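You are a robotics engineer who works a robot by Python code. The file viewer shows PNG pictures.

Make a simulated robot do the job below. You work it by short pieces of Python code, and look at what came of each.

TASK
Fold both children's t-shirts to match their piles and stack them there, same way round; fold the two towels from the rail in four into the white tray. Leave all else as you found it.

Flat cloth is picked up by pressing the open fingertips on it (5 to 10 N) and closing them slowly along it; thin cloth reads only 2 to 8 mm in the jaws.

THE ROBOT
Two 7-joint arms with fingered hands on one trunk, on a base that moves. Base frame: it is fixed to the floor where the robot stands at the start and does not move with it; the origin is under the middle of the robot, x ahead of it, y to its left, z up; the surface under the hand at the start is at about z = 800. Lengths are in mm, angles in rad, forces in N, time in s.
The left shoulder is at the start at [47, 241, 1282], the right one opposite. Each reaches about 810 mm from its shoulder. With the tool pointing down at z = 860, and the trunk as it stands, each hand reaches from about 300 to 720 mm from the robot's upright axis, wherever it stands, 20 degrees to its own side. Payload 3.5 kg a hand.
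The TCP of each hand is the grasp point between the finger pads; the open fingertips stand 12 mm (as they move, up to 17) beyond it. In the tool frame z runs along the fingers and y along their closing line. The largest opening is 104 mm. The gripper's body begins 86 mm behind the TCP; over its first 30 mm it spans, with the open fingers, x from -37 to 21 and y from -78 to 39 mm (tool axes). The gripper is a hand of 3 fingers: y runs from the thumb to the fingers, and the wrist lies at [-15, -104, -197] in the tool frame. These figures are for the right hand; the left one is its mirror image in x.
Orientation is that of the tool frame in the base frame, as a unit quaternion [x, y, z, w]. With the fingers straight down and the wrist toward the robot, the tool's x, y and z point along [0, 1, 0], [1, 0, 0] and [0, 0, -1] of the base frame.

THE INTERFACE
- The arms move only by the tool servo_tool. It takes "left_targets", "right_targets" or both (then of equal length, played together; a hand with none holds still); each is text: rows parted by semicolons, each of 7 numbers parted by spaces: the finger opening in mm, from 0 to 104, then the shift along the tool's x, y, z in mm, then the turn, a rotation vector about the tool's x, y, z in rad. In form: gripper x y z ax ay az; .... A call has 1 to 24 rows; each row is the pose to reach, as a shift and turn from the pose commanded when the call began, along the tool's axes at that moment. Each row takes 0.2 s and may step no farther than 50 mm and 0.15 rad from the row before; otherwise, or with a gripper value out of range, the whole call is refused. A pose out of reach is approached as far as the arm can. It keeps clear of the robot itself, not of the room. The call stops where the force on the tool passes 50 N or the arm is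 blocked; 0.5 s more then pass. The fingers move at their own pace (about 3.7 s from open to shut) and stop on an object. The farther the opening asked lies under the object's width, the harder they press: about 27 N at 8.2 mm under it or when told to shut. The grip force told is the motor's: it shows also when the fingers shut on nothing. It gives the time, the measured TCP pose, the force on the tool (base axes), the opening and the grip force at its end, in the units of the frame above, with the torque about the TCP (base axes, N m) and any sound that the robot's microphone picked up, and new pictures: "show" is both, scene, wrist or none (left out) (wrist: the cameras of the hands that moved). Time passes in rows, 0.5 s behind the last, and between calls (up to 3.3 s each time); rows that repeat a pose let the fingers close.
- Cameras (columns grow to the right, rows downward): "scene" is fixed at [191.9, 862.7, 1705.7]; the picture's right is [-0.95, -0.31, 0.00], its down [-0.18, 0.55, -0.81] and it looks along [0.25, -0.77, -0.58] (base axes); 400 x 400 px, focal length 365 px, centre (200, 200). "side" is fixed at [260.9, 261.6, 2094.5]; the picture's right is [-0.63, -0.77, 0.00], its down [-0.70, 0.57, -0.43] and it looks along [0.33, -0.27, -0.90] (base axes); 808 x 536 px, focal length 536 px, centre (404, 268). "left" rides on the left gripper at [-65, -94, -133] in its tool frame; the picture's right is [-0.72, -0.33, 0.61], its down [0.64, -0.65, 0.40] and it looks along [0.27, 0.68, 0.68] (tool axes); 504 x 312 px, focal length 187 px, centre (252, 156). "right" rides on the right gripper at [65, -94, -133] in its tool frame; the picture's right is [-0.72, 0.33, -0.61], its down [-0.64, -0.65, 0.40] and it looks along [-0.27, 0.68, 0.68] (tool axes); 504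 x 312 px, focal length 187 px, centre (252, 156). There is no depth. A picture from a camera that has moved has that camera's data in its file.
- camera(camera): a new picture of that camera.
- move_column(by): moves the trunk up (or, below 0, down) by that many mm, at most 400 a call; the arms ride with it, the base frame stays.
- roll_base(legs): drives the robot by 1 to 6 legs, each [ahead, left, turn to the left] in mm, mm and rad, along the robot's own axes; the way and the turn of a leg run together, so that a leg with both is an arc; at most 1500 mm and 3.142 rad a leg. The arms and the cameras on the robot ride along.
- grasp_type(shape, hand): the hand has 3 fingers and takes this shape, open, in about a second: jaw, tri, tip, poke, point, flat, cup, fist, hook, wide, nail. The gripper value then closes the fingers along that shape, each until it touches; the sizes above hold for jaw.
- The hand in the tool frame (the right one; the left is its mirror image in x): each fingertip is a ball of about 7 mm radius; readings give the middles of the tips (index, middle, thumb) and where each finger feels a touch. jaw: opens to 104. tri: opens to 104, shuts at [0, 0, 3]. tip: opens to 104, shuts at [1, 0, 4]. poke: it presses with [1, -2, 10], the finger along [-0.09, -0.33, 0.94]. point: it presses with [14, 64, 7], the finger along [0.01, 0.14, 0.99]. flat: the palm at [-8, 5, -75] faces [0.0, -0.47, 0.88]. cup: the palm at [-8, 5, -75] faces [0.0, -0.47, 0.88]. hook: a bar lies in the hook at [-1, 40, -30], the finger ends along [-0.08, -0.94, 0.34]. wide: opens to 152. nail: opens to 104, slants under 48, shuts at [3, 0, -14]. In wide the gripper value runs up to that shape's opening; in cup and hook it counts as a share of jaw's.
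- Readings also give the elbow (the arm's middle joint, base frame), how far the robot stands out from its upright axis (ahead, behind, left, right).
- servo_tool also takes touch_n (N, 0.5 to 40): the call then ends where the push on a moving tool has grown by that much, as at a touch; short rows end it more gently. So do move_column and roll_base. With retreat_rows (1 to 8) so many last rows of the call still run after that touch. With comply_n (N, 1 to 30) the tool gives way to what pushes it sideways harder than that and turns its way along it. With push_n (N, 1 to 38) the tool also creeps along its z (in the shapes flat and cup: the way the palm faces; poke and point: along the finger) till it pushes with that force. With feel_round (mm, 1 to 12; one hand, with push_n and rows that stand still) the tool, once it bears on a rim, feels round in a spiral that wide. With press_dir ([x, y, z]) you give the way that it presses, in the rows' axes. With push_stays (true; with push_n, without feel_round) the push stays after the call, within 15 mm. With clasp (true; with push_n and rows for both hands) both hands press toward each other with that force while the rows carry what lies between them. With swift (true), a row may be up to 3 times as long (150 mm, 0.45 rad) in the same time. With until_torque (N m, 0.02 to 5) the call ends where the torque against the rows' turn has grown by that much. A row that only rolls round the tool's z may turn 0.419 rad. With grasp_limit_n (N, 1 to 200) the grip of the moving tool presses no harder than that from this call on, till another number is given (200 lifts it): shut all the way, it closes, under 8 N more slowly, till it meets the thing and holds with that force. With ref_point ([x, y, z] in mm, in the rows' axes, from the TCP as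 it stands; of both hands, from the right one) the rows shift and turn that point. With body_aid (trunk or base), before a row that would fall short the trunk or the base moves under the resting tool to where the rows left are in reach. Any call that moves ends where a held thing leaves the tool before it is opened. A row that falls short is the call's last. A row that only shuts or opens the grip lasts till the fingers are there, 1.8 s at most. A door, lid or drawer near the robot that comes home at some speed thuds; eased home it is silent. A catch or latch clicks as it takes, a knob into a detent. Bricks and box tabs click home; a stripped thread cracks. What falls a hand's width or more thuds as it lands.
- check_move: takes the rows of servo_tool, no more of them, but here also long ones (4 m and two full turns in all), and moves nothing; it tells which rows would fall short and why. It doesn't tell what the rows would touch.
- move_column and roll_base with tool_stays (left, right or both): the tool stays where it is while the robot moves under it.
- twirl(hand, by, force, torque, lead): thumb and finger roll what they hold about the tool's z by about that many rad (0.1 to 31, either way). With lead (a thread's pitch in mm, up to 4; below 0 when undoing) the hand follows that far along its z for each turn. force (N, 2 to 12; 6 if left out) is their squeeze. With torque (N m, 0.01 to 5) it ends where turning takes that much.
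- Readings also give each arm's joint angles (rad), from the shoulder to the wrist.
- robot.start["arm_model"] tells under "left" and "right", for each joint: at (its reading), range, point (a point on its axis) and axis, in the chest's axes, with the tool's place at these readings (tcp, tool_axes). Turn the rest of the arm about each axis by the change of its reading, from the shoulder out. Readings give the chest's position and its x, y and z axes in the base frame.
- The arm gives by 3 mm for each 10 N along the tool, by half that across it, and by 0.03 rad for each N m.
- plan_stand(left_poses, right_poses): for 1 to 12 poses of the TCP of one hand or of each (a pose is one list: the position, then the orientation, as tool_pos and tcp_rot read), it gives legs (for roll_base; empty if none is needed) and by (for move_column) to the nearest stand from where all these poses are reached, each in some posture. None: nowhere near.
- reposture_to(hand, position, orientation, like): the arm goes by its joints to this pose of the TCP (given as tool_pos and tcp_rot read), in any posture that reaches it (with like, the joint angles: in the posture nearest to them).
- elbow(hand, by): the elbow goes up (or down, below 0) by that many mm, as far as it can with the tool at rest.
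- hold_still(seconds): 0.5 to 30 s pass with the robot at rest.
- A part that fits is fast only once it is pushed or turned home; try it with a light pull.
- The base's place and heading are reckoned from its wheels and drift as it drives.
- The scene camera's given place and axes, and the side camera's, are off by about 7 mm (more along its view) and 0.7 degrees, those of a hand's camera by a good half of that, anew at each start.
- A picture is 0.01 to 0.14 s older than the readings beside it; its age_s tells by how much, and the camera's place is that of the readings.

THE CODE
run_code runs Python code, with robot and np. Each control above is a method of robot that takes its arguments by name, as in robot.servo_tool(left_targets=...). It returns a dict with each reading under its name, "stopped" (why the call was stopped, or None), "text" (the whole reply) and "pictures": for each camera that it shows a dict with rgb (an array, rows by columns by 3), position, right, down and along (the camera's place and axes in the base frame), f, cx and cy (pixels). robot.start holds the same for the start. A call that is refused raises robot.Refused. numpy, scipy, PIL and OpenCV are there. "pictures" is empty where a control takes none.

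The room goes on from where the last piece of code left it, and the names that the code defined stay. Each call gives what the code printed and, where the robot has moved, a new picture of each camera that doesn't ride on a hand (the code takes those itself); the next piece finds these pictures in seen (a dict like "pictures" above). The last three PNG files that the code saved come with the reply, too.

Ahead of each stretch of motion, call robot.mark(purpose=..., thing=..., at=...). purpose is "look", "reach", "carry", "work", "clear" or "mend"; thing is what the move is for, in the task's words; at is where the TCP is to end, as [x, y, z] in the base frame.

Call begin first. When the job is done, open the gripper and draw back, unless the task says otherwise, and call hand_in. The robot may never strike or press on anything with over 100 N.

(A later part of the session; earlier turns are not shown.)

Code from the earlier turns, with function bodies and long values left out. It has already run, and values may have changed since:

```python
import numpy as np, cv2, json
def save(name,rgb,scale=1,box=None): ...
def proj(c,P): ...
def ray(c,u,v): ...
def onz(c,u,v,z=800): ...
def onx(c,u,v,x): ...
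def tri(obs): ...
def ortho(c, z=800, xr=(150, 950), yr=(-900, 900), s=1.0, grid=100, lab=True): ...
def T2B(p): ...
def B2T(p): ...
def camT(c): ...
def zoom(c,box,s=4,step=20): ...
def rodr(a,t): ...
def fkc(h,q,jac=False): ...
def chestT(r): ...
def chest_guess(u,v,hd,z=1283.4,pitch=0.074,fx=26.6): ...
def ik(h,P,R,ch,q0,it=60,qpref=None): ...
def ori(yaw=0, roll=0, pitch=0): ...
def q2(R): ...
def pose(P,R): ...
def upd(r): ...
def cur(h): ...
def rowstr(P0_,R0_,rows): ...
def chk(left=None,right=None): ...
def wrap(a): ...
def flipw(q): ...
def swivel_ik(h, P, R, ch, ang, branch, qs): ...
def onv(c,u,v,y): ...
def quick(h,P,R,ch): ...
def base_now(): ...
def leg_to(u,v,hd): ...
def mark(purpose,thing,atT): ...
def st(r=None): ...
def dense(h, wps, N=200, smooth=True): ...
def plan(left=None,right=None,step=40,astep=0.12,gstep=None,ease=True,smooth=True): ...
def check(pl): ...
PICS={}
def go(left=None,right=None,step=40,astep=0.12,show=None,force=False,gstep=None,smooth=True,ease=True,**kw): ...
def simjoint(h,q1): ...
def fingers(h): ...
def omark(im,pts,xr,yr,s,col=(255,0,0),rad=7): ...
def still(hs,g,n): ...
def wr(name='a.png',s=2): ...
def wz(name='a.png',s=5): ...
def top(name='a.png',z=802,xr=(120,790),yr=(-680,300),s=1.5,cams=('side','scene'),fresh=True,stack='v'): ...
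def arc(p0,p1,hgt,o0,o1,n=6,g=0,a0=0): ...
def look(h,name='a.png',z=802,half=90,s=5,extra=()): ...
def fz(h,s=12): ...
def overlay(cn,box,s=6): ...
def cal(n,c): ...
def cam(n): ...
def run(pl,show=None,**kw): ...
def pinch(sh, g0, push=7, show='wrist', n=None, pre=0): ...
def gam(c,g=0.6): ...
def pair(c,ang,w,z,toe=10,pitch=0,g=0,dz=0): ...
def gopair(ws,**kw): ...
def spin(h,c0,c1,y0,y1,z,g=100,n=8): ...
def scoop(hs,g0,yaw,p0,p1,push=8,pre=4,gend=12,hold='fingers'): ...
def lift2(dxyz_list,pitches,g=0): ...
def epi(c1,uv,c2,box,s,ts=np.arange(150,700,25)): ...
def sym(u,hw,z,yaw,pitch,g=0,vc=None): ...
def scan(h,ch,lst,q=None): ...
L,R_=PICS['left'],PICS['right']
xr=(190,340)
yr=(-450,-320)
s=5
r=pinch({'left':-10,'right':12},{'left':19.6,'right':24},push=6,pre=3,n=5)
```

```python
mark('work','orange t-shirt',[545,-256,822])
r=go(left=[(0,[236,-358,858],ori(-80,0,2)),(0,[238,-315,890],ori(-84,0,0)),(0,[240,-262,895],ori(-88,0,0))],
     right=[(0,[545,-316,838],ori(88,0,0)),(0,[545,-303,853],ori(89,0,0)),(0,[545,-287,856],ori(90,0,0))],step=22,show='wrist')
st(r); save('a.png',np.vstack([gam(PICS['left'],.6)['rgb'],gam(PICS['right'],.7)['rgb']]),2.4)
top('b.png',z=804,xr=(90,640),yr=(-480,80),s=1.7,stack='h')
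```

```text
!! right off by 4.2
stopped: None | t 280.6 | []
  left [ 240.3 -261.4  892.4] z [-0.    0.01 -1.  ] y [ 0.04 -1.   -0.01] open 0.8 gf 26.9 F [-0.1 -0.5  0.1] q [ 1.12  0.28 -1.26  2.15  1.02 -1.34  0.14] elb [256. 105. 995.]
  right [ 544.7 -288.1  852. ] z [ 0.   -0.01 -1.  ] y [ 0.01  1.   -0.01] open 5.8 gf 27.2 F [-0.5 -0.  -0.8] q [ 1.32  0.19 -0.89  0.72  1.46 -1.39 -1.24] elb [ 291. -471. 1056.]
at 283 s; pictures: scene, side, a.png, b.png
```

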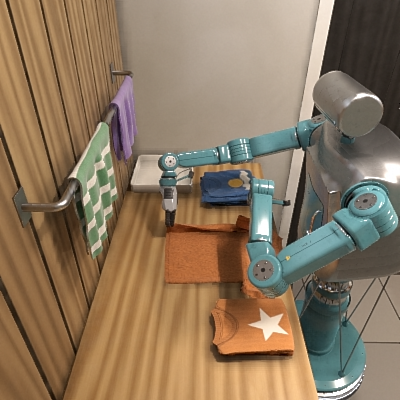

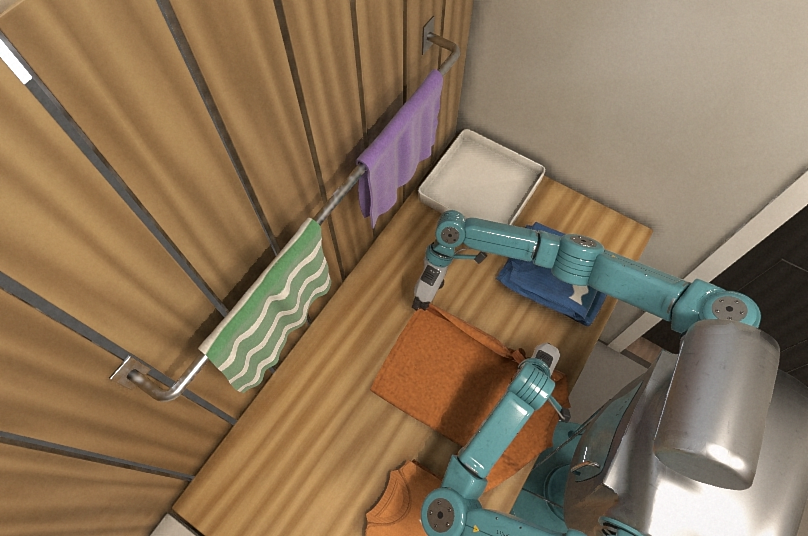

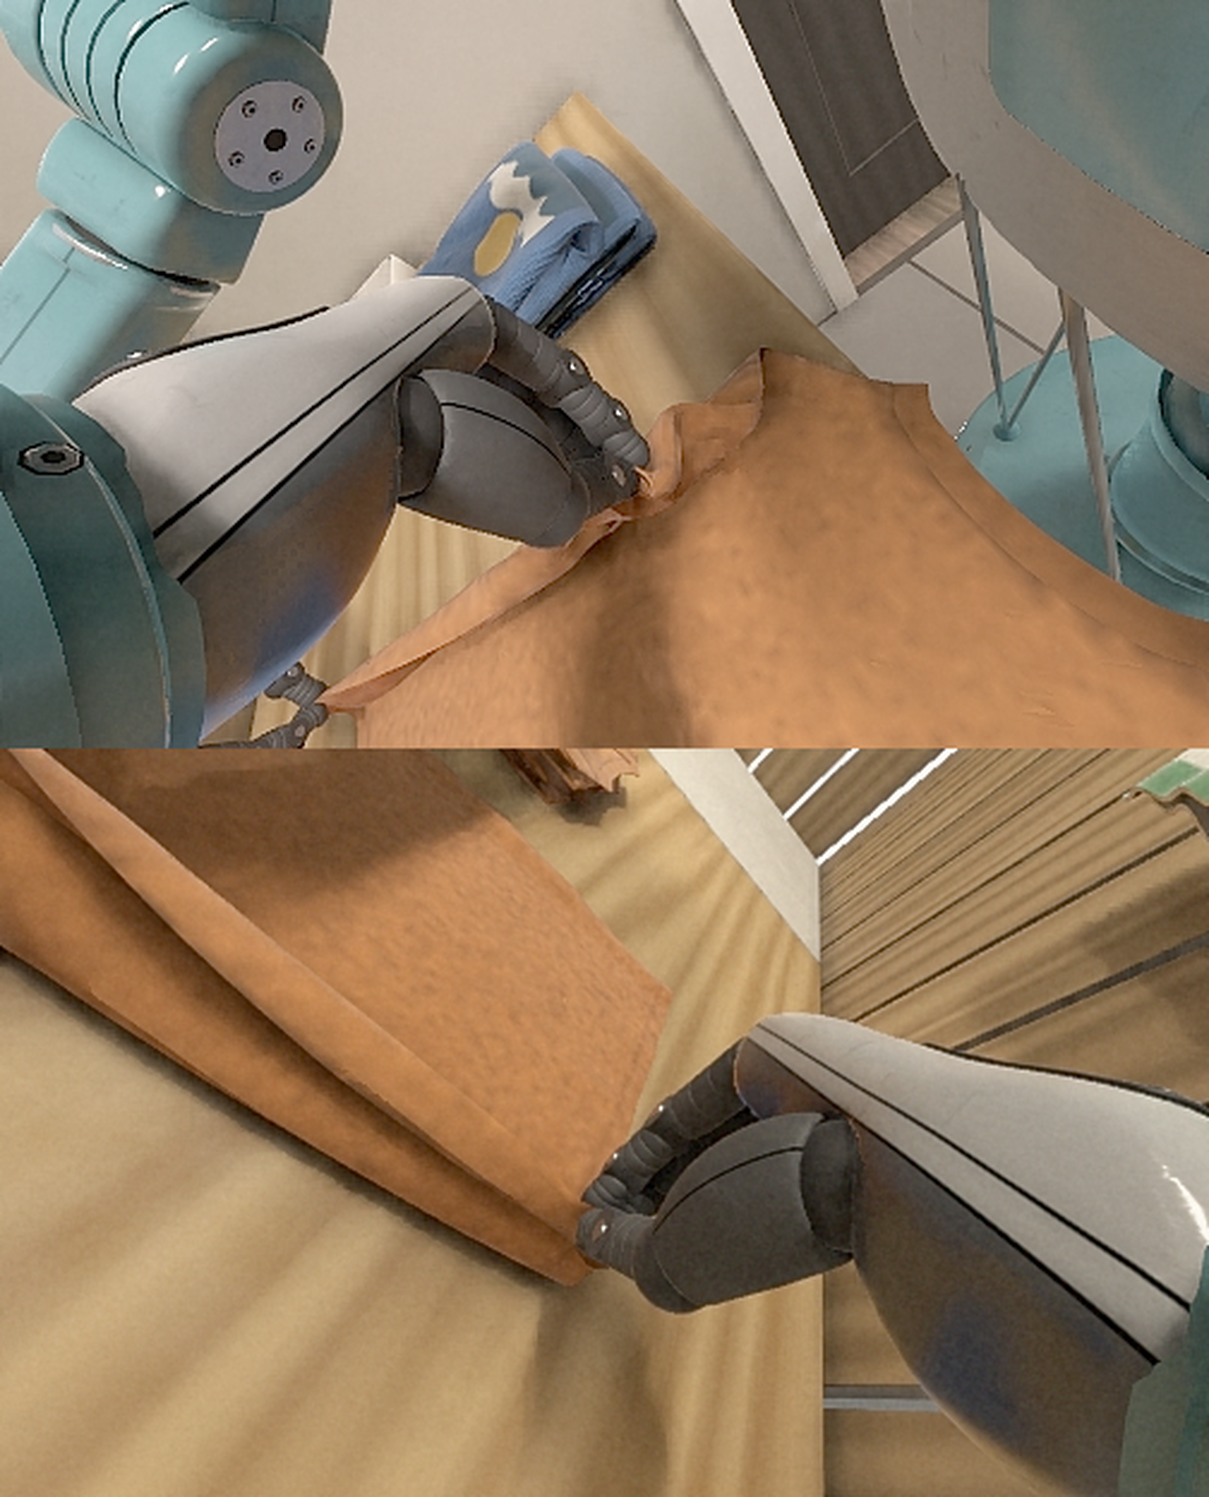

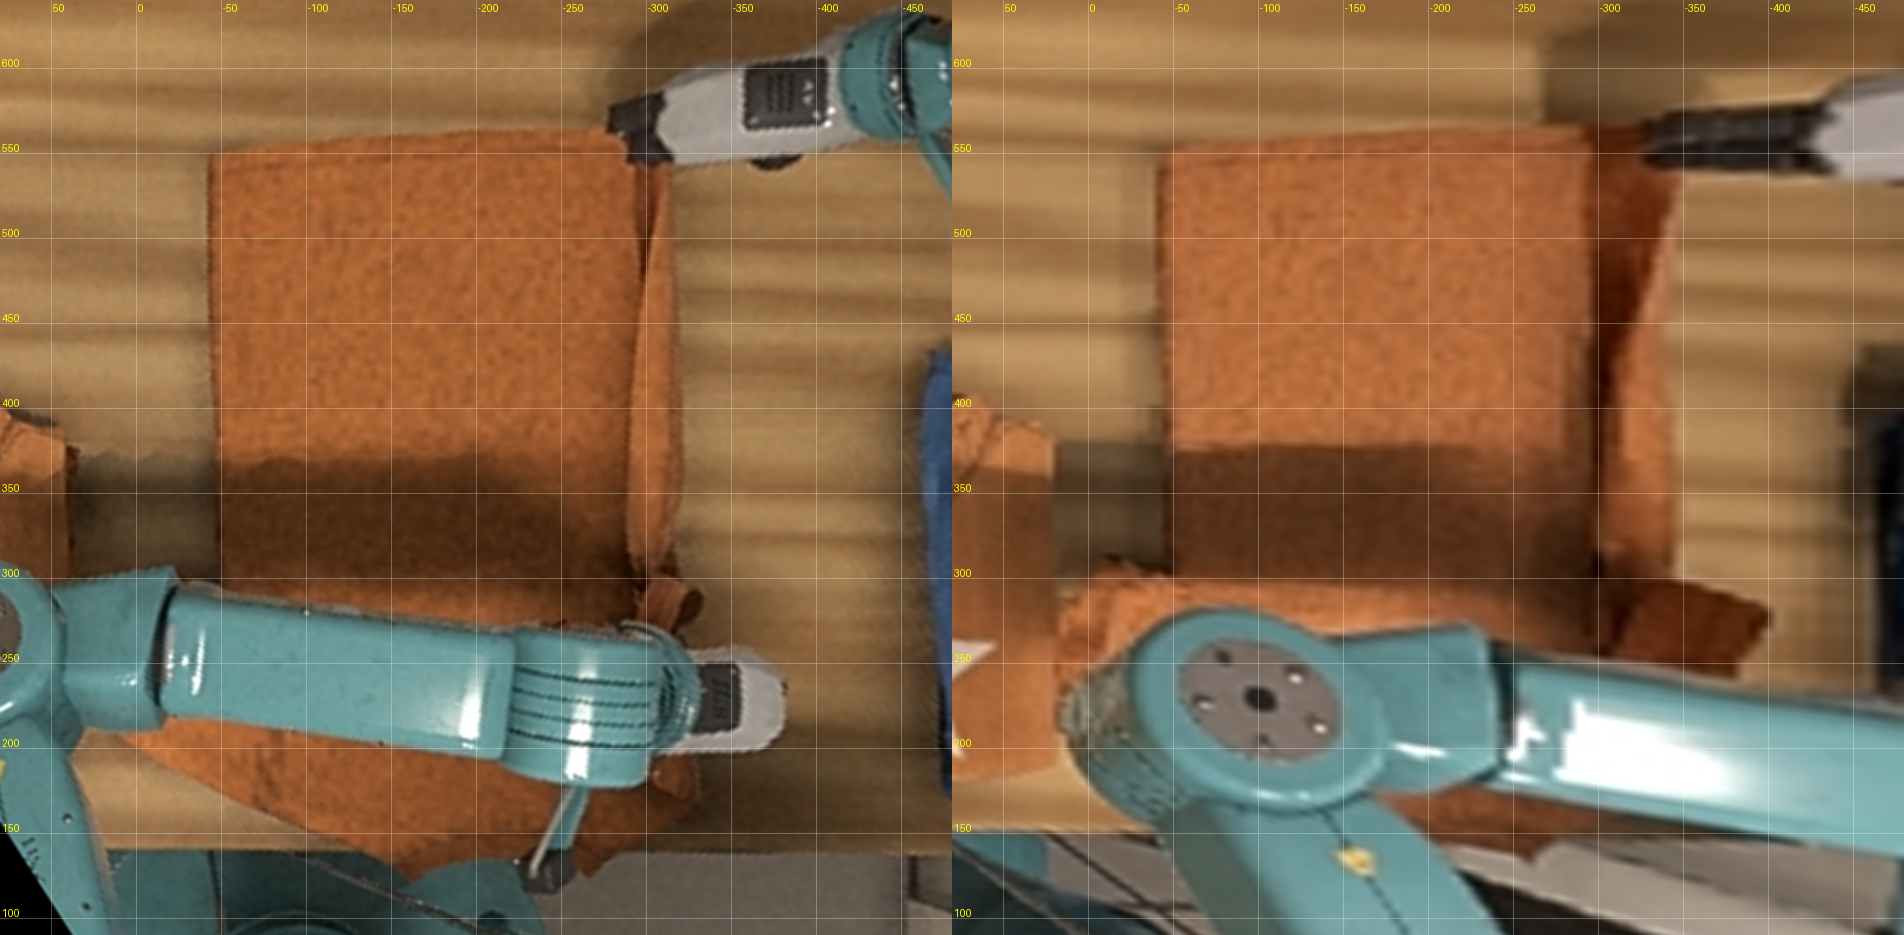

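```python
r=go(left=[(0,[242,-205,878],ori(-94,0,0)),(0,[244,-166,828],ori(-98,0,0))],
     right=[(0,[545,-268,844],ori(91,0,0)),(0,[544,-255,821],ori(92,0,0))],step=22,show='wrist')
st(r); save('a.png',np.vstack([gam(PICS['left'],.6)['rgb'],gam(PICS['right'],.7)['rgb']]),2.4)
xr=(100,600);yr=(-400,-100)
save('b.png',np.hstack([ortho(gam(c,.7),z=808,xr=xr,yr=yr,s=2,grid=50) for c in (cam('side'),PICS['left'],PICS['right'])]))
```

```text
stopped: None | t 284.5 | []
  left [ 244.2 -166.6  826.9] z [-0. -0. -1.] y [-0.14 -0.99  0.  ] open 0.9 gf 26.5 F [ 0.1 -0.4  0.2] q [ 0.98  0.64 -1.26  2.19  1.19 -1.14 -0.35] elb [204. 203. 990.]
  right [ 544.  -255.1  821.2] z [-0.  0. -1.] y [-0.04  1.    0.  ] open 5.8 gf 26.5 F [-0.7  0.1 -0.3] q [ 1.35  0.03 -0.88  0.44  1.46 -1.34 -1.41] elb [ 295. -423. 1063.]
at 287 s; pictures: scene, side, a.png, b.png
```

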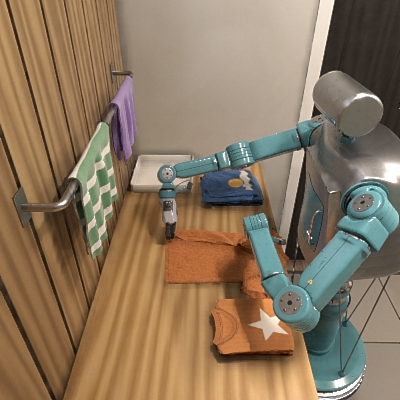

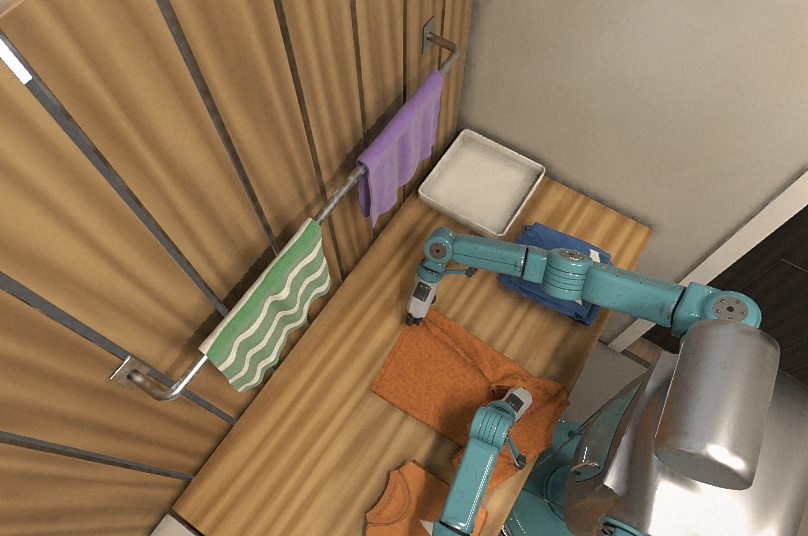

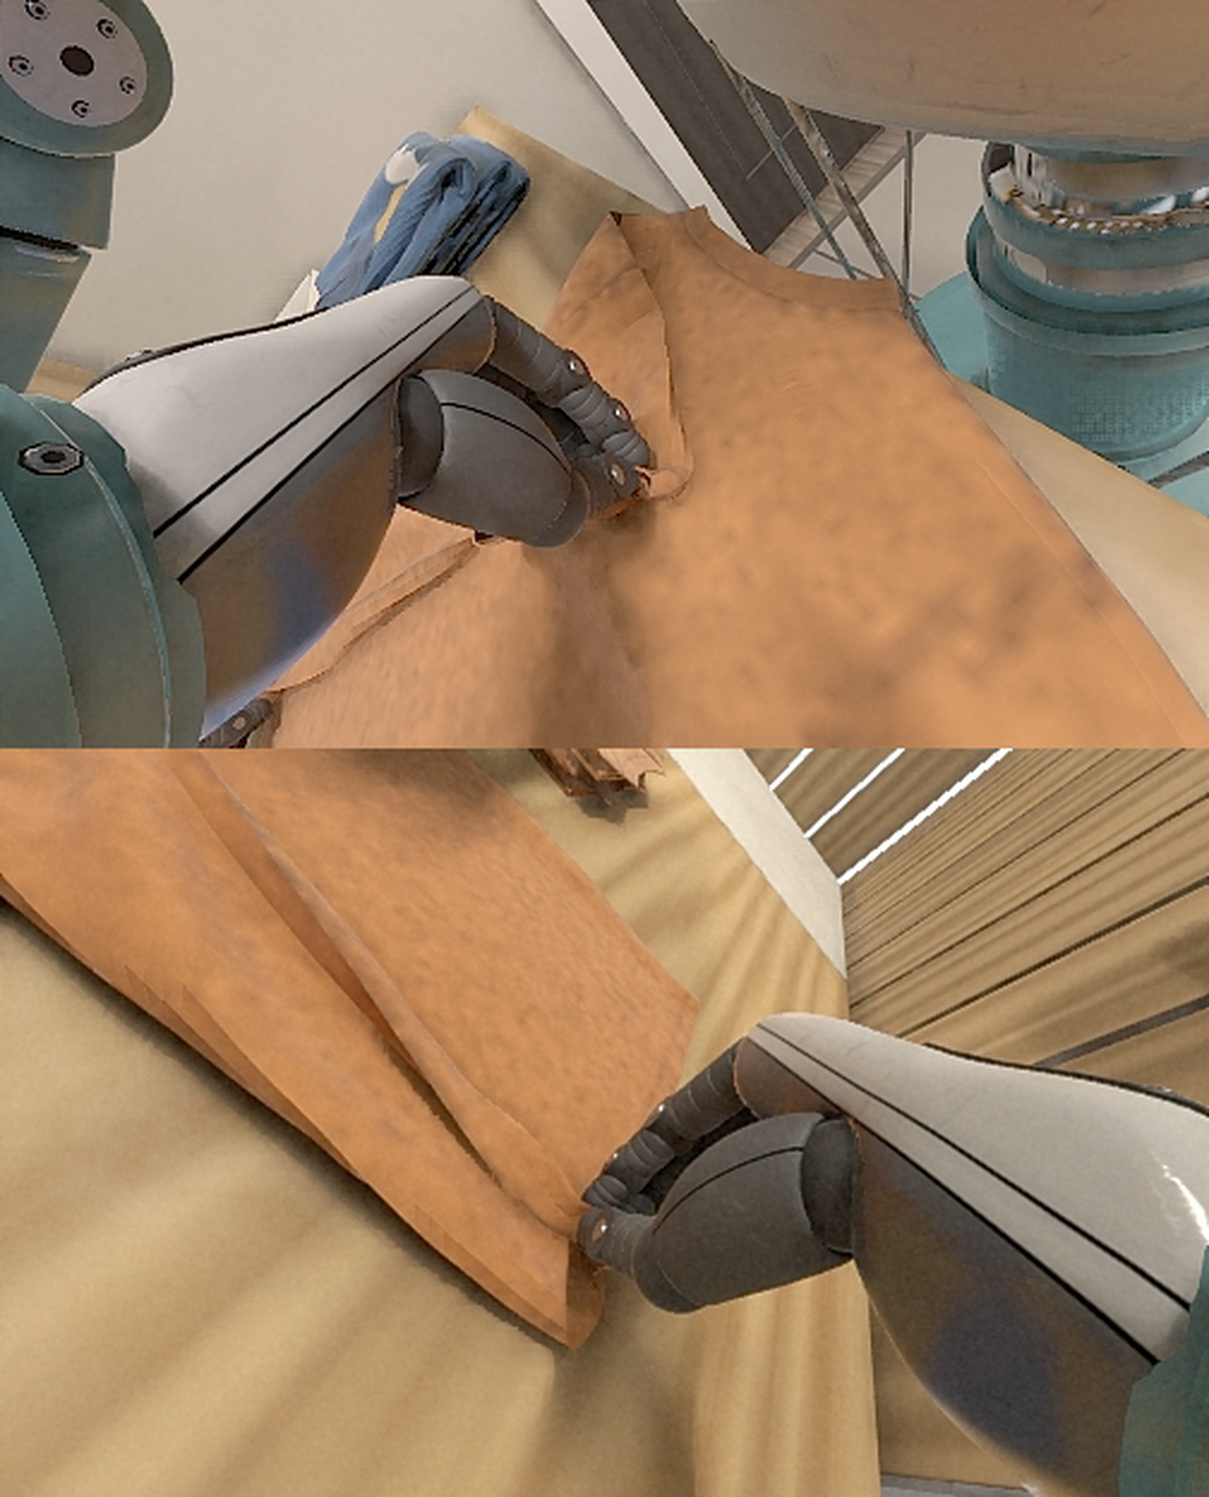

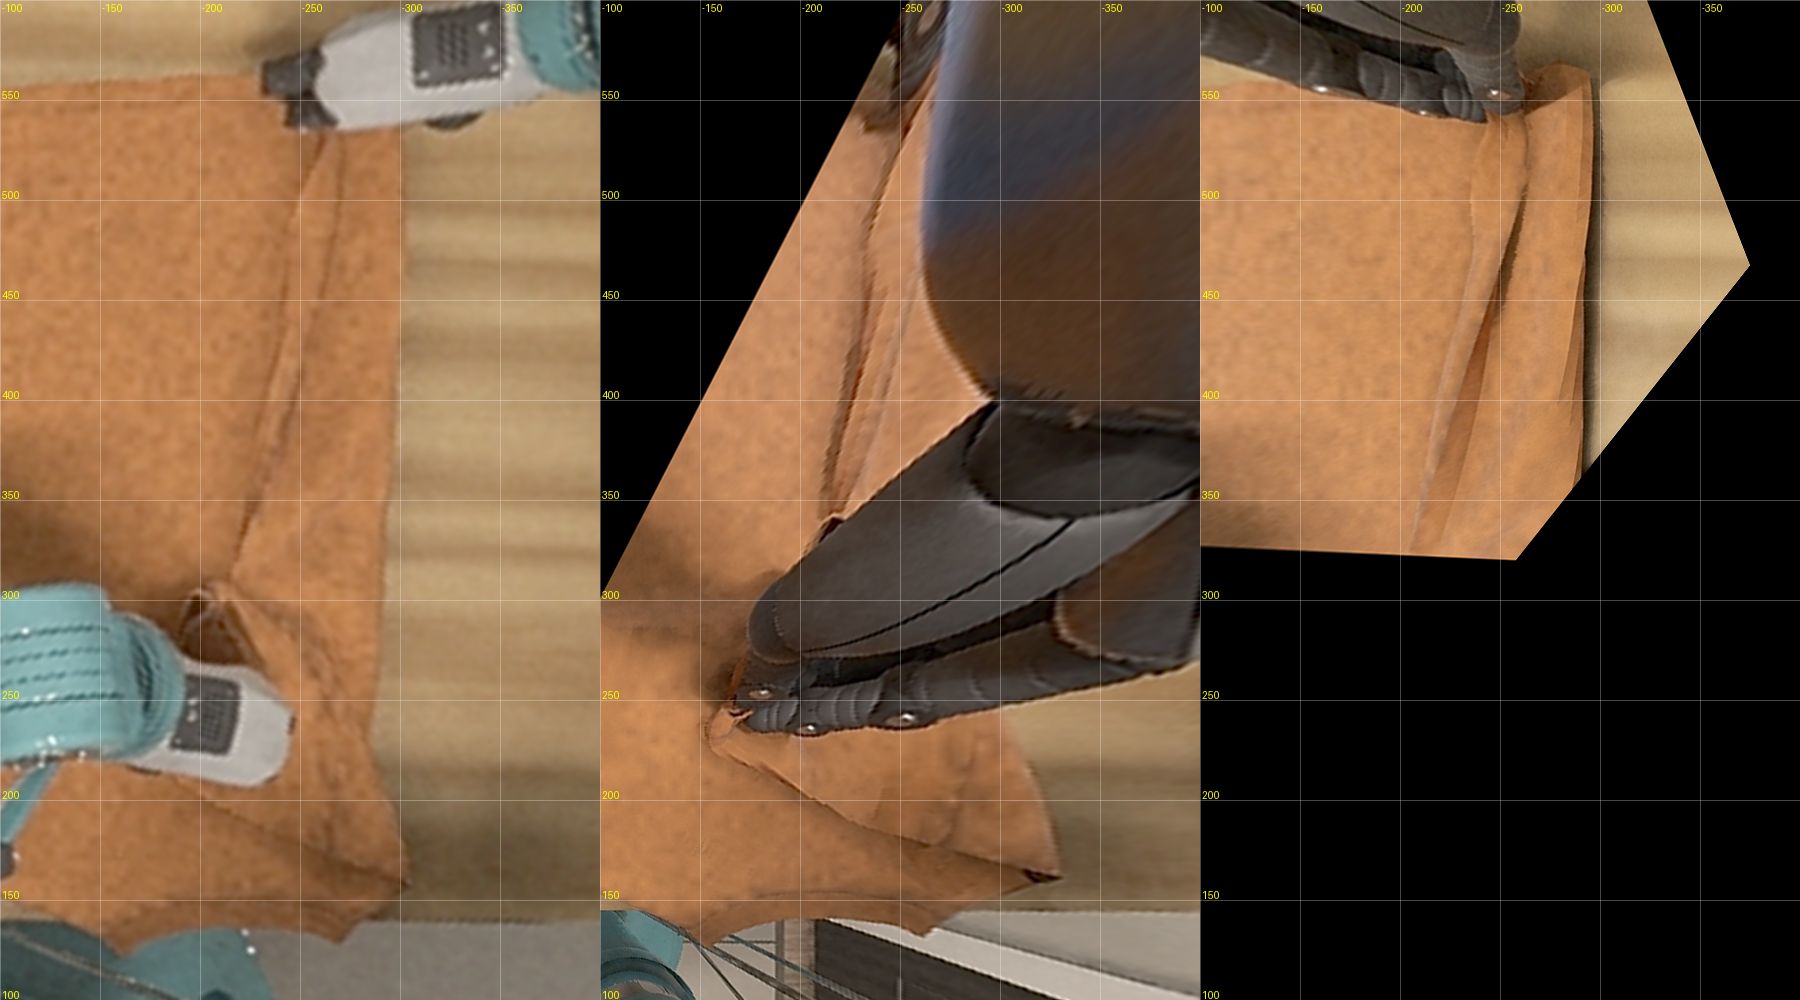

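```python
r=go(left=[(0,[238,-174,824],ori(-100,0,0))],right=[(0,[543,-229,821],ori(86,0,0))],step=14)
mark('clear','orange t-shirt',[520,-215,880])
r=go(left=[(10,[238,-173,826],ori(-100,0,0)),(20,[238,-170,840],ori(-100,0,0)),(22,[250,-140,895],ori(-98,0,0))],
     right=[(10,[543,-228,823],ori(86,0,0)),(20,[542,-224,838],ori(86,0,0)),(22,[515,-215,895],ori(86,0,0))],step=25,gstep=5.5,show='wrist')
st(r)
xr=(100,600);yr=(-400,60)
save('b.png',np.hstack([ortho(gam(c,.7),z=808,xr=xr,yr=yr,s=1.9,grid=50) for c in (cam('side'),PICS['right'])]))
save('a.png',np.vstack([gam(PICS['left'],.6)['rgb'],gam(PICS['right'],.7)['rgb']]),2.2)
```

```text
stopped: None | t 290.1 | []
  left [ 250.  -139.9  894.8] z [ 0. -0. -1.] y [-0.14 -0.99  0.  ] open 21.7 gf 0.0 F [-0.  -0.4 -0.1] q [ 1.1   0.72 -1.15  2.29  1.38 -1.23 -0.3 ] elb [ 213.  224. 1024.]
  right [ 514.6 -215.2  895. ] z [ 0.  0. -1.] y [0.07 1.   0.  ] open 21.2 gf 0.1 F [-0.3  0.3 -1. ] q [ 1.31  0.19 -0.94  1.06  1.41 -1.34 -0.85] elb [ 289. -470. 1051.]
at 290 s; pictures: scene, side, b.png, a.png
```

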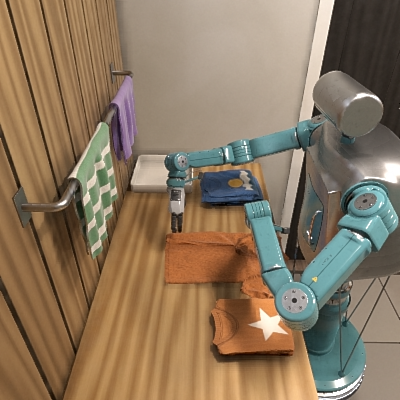

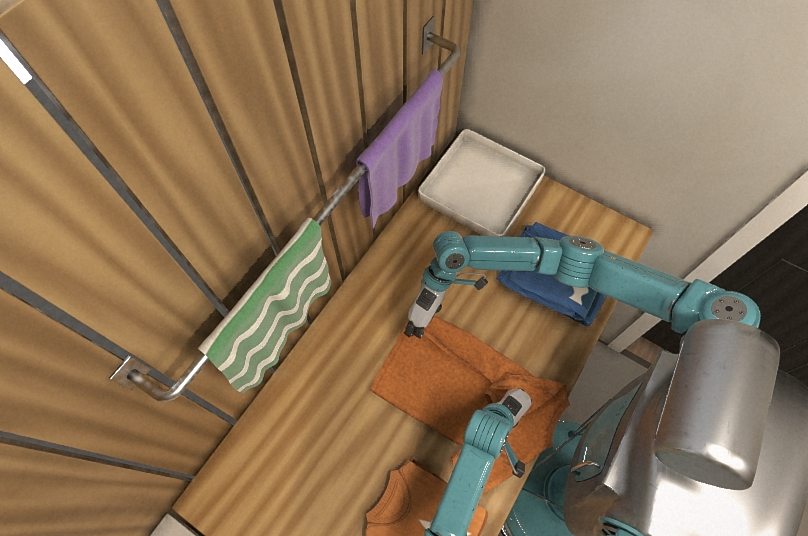

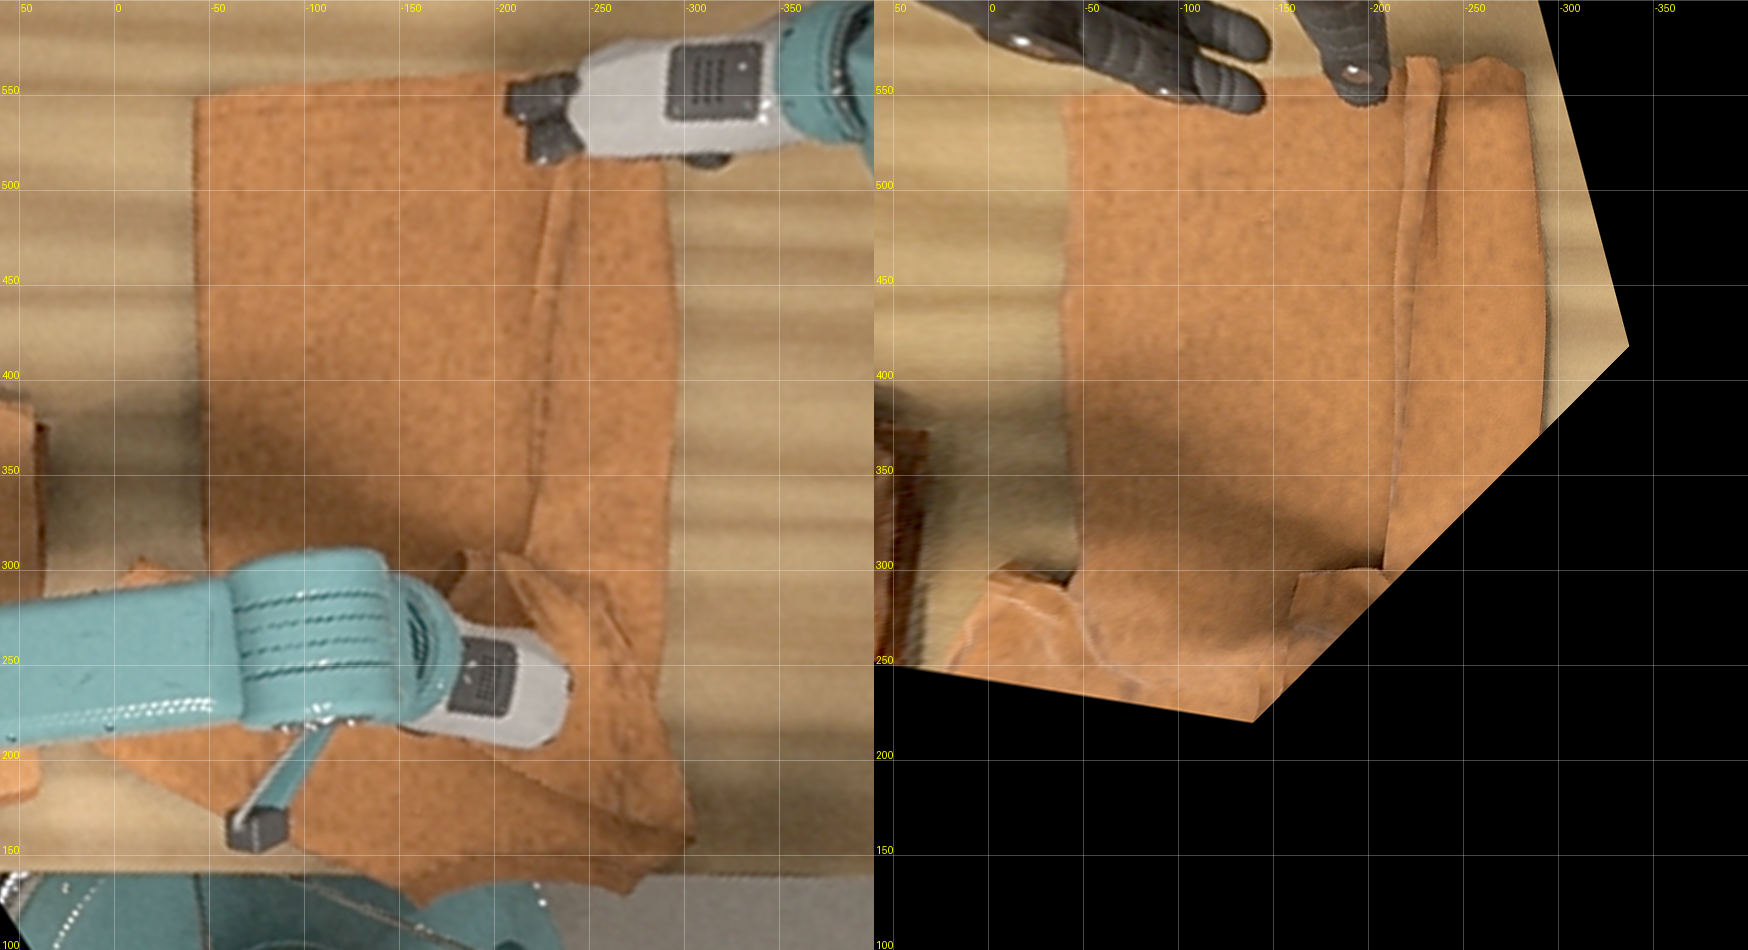

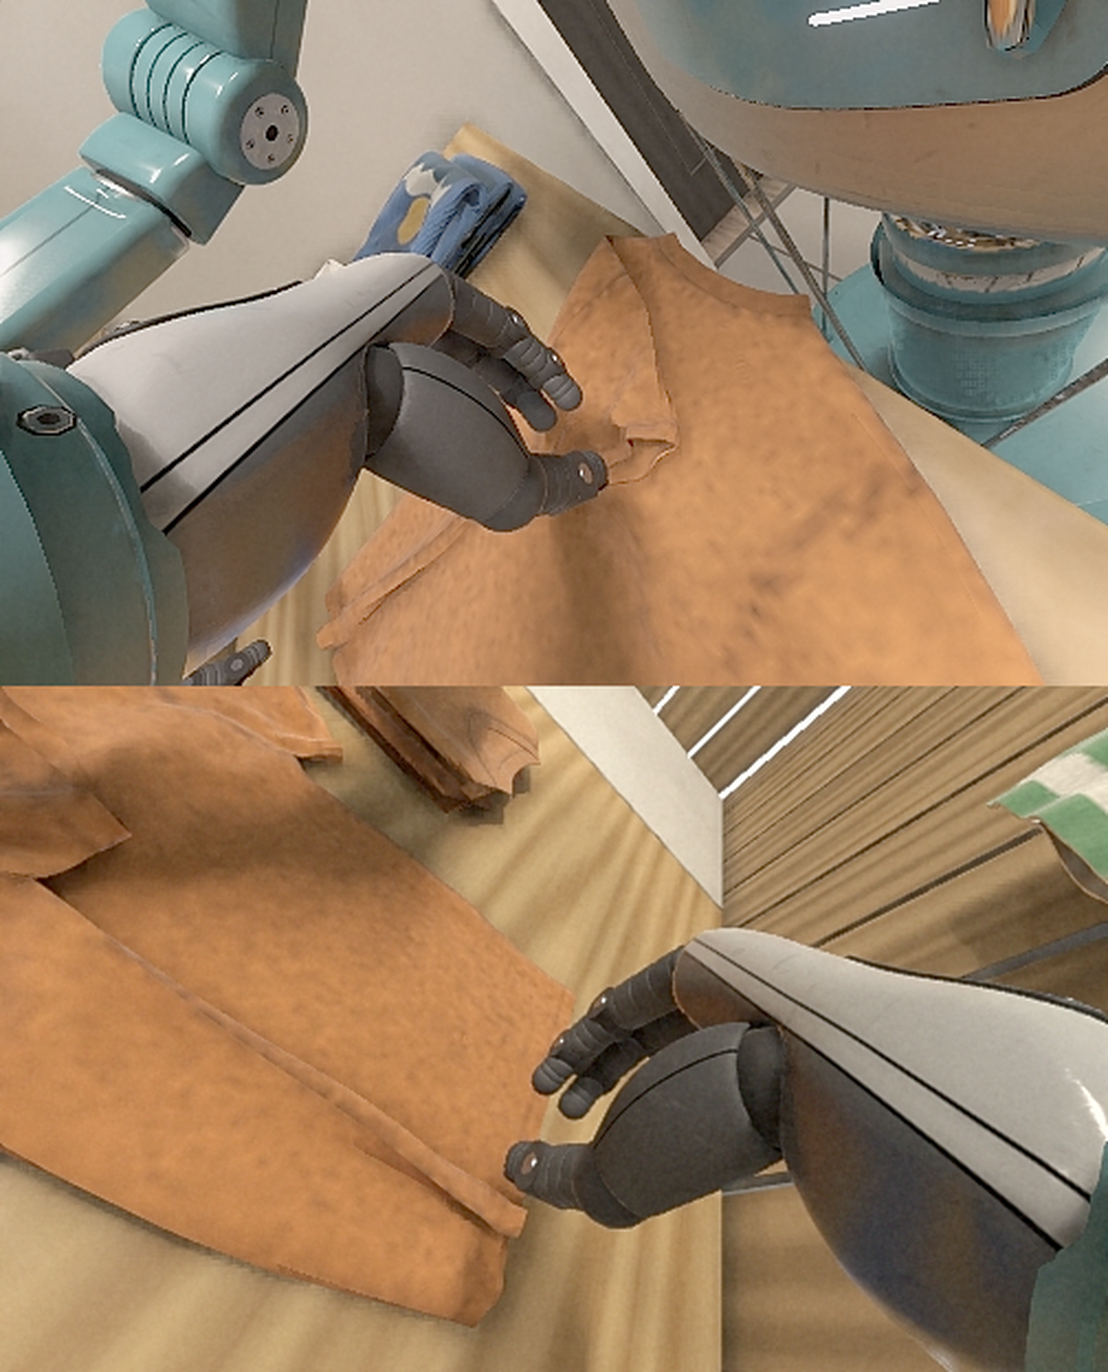

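```python
mark('reach','orange t-shirt',[530,-60,816])
r=go(left=[(22,[370,-40,915],ori(-92,0,0)),(22,[480,-45,895],ori(-89,0,0)),(22,[520,-55,865],ori(-88,0,0))],
     right=[(22,[390,-255,915],ori(86,0,0)),(24,[270,-165,905],ori(82,0,0)),(24,[243,-15,875],ori(76,0,2))],step=38,show='wrist')
st(r)
save('a.png',np.hstack([look('left',z=804,half=110,s=4),omark(ortho(gam(PICS['right'],.6),z=806,xr=(150,350),yr=(-110,110),s=4.4,grid=20),fingers('right'),(150,350),(-110,110),4.4)]))
save('b.png',zoom(gam(PICS['right'],.55),(130,130,290,290),6,10))
```

```text
stopped: None | t 293.3 | []
  left [520.  -54.3 864.9] z [-0.  0. -1.] y [ 0.04 -1.   -0.  ] open 21.8 gf 0.1 F [-0.2 -0.3  0.1] q [ 1.3   0.45 -1.04  1.04  1.64 -1.34 -1.11] elb [ 272.  154. 1056.]
  right [241.7 -15.3 874.8] z [ 0.    0.02 -1.  ] y [0.24 0.97 0.02] open 23.3 gf 0.1 F [-0.2 -0.3 -0.5] q [ 1.05 -0.06 -1.33  1.86  0.71 -1.34  0.35] elb [ 244. -388.  976.]
at 293 s; pictures: scene, side, a.png, b.png
```

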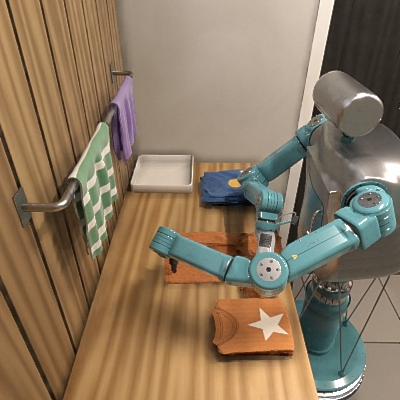

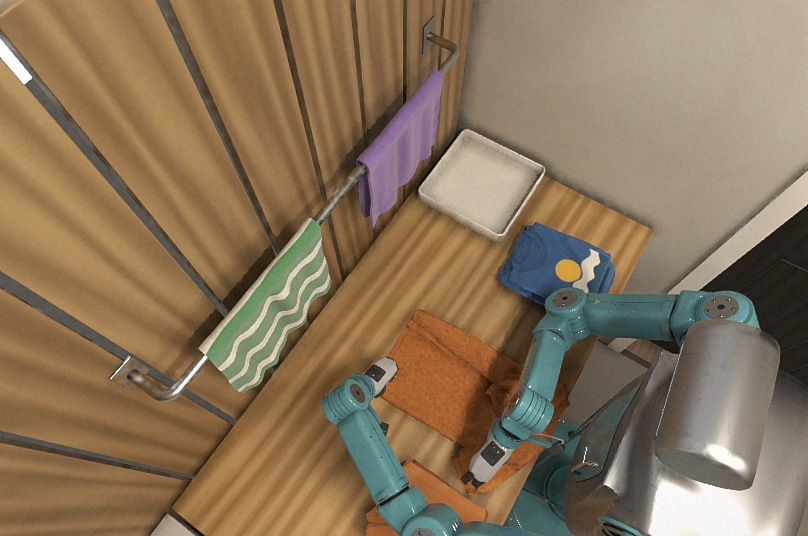

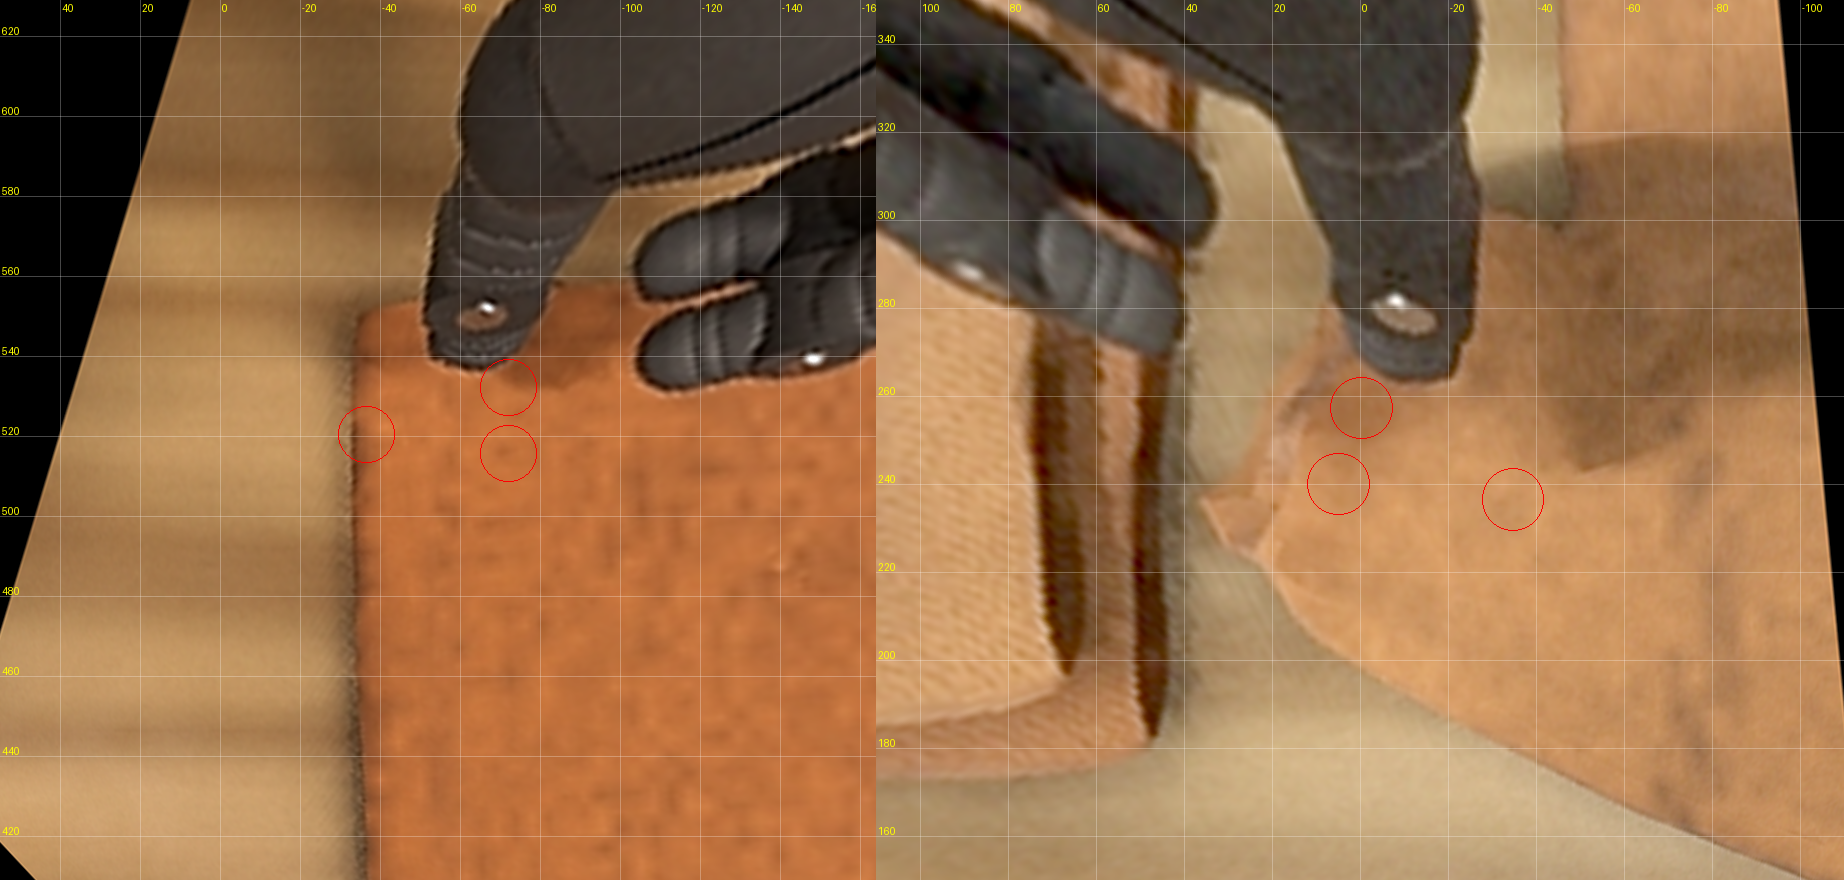

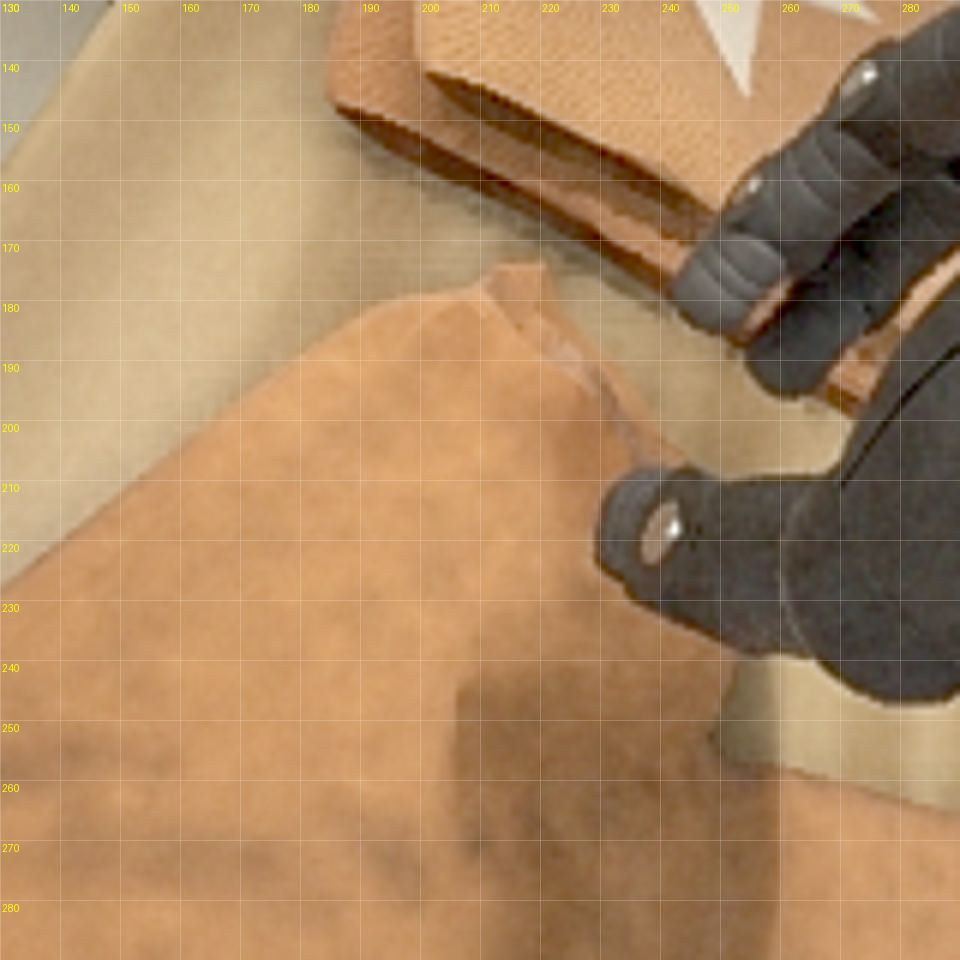

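```python
r=go(left=[(22,[529,-55,840],ori(-88,0,0)),(22,[531,-55,818],ori(-88,0,0))],right=[(23,[238,-6,845],ori(73,0,3)),(23,[237,-2,819],ori(72,0,3))],step=22)
st(r)
r=pinch({'left':12,'right':-12},{'left':21.8,'right':23.3},push=6.5,pre=3,n=5)
st(r); save('a.png',np.hstack([zoom(gam(PICS['left'],.65),(190,110,370,290),5,20),zoom(gam(PICS['right'],.6),(134,110,314,290),5,20)]))
```

```text
stopped: None | t 294.6 | []
  left [530.7 -55.2 817.8] z [-0. -0. -1.] y [ 0.04 -1.    0.  ] open 21.8 gf 0.1 F [-0.1 -0.5  0.6] q [ 1.27  0.36 -1.04  0.84  1.64 -1.29 -1.26] elb [ 274.  130. 1042.]
  right [237.4  -1.9 819. ] z [ 0.02  0.05 -1.  ] y [0.31 0.95 0.05] open 23.3 gf 0.0 F [-0.3 -0.  -0.2] q [ 1.07 -0.05 -1.54  1.78  0.58 -1.14  0.54] elb [ 245. -392.  976.]
stopped: None | t 297.1 | []
  left [532.1 -69.  812.2] z [ 0.   -0.01 -1.  ] y [ 0.04 -1.    0.01] open 4.2 gf 27.1 F [-0.3 -1.   7.4] q [ 1.26  0.33 -1.04  0.81  1.62 -1.27 -1.27] elb [ 277.  119. 1040.]
  right [234.6 -12.1 809.8] z [ 0.02  0.06 -1.  ] y [0.31 0.95 0.06] open 5.0 gf 27.5 F [ 0.3 -0.8  7.4] q [ 1.04 -0.01 -1.55  1.81  0.55 -1.13  0.55] elb [ 241. -404.  969.]
at 298 s; pictures: scene, side, a.png
```

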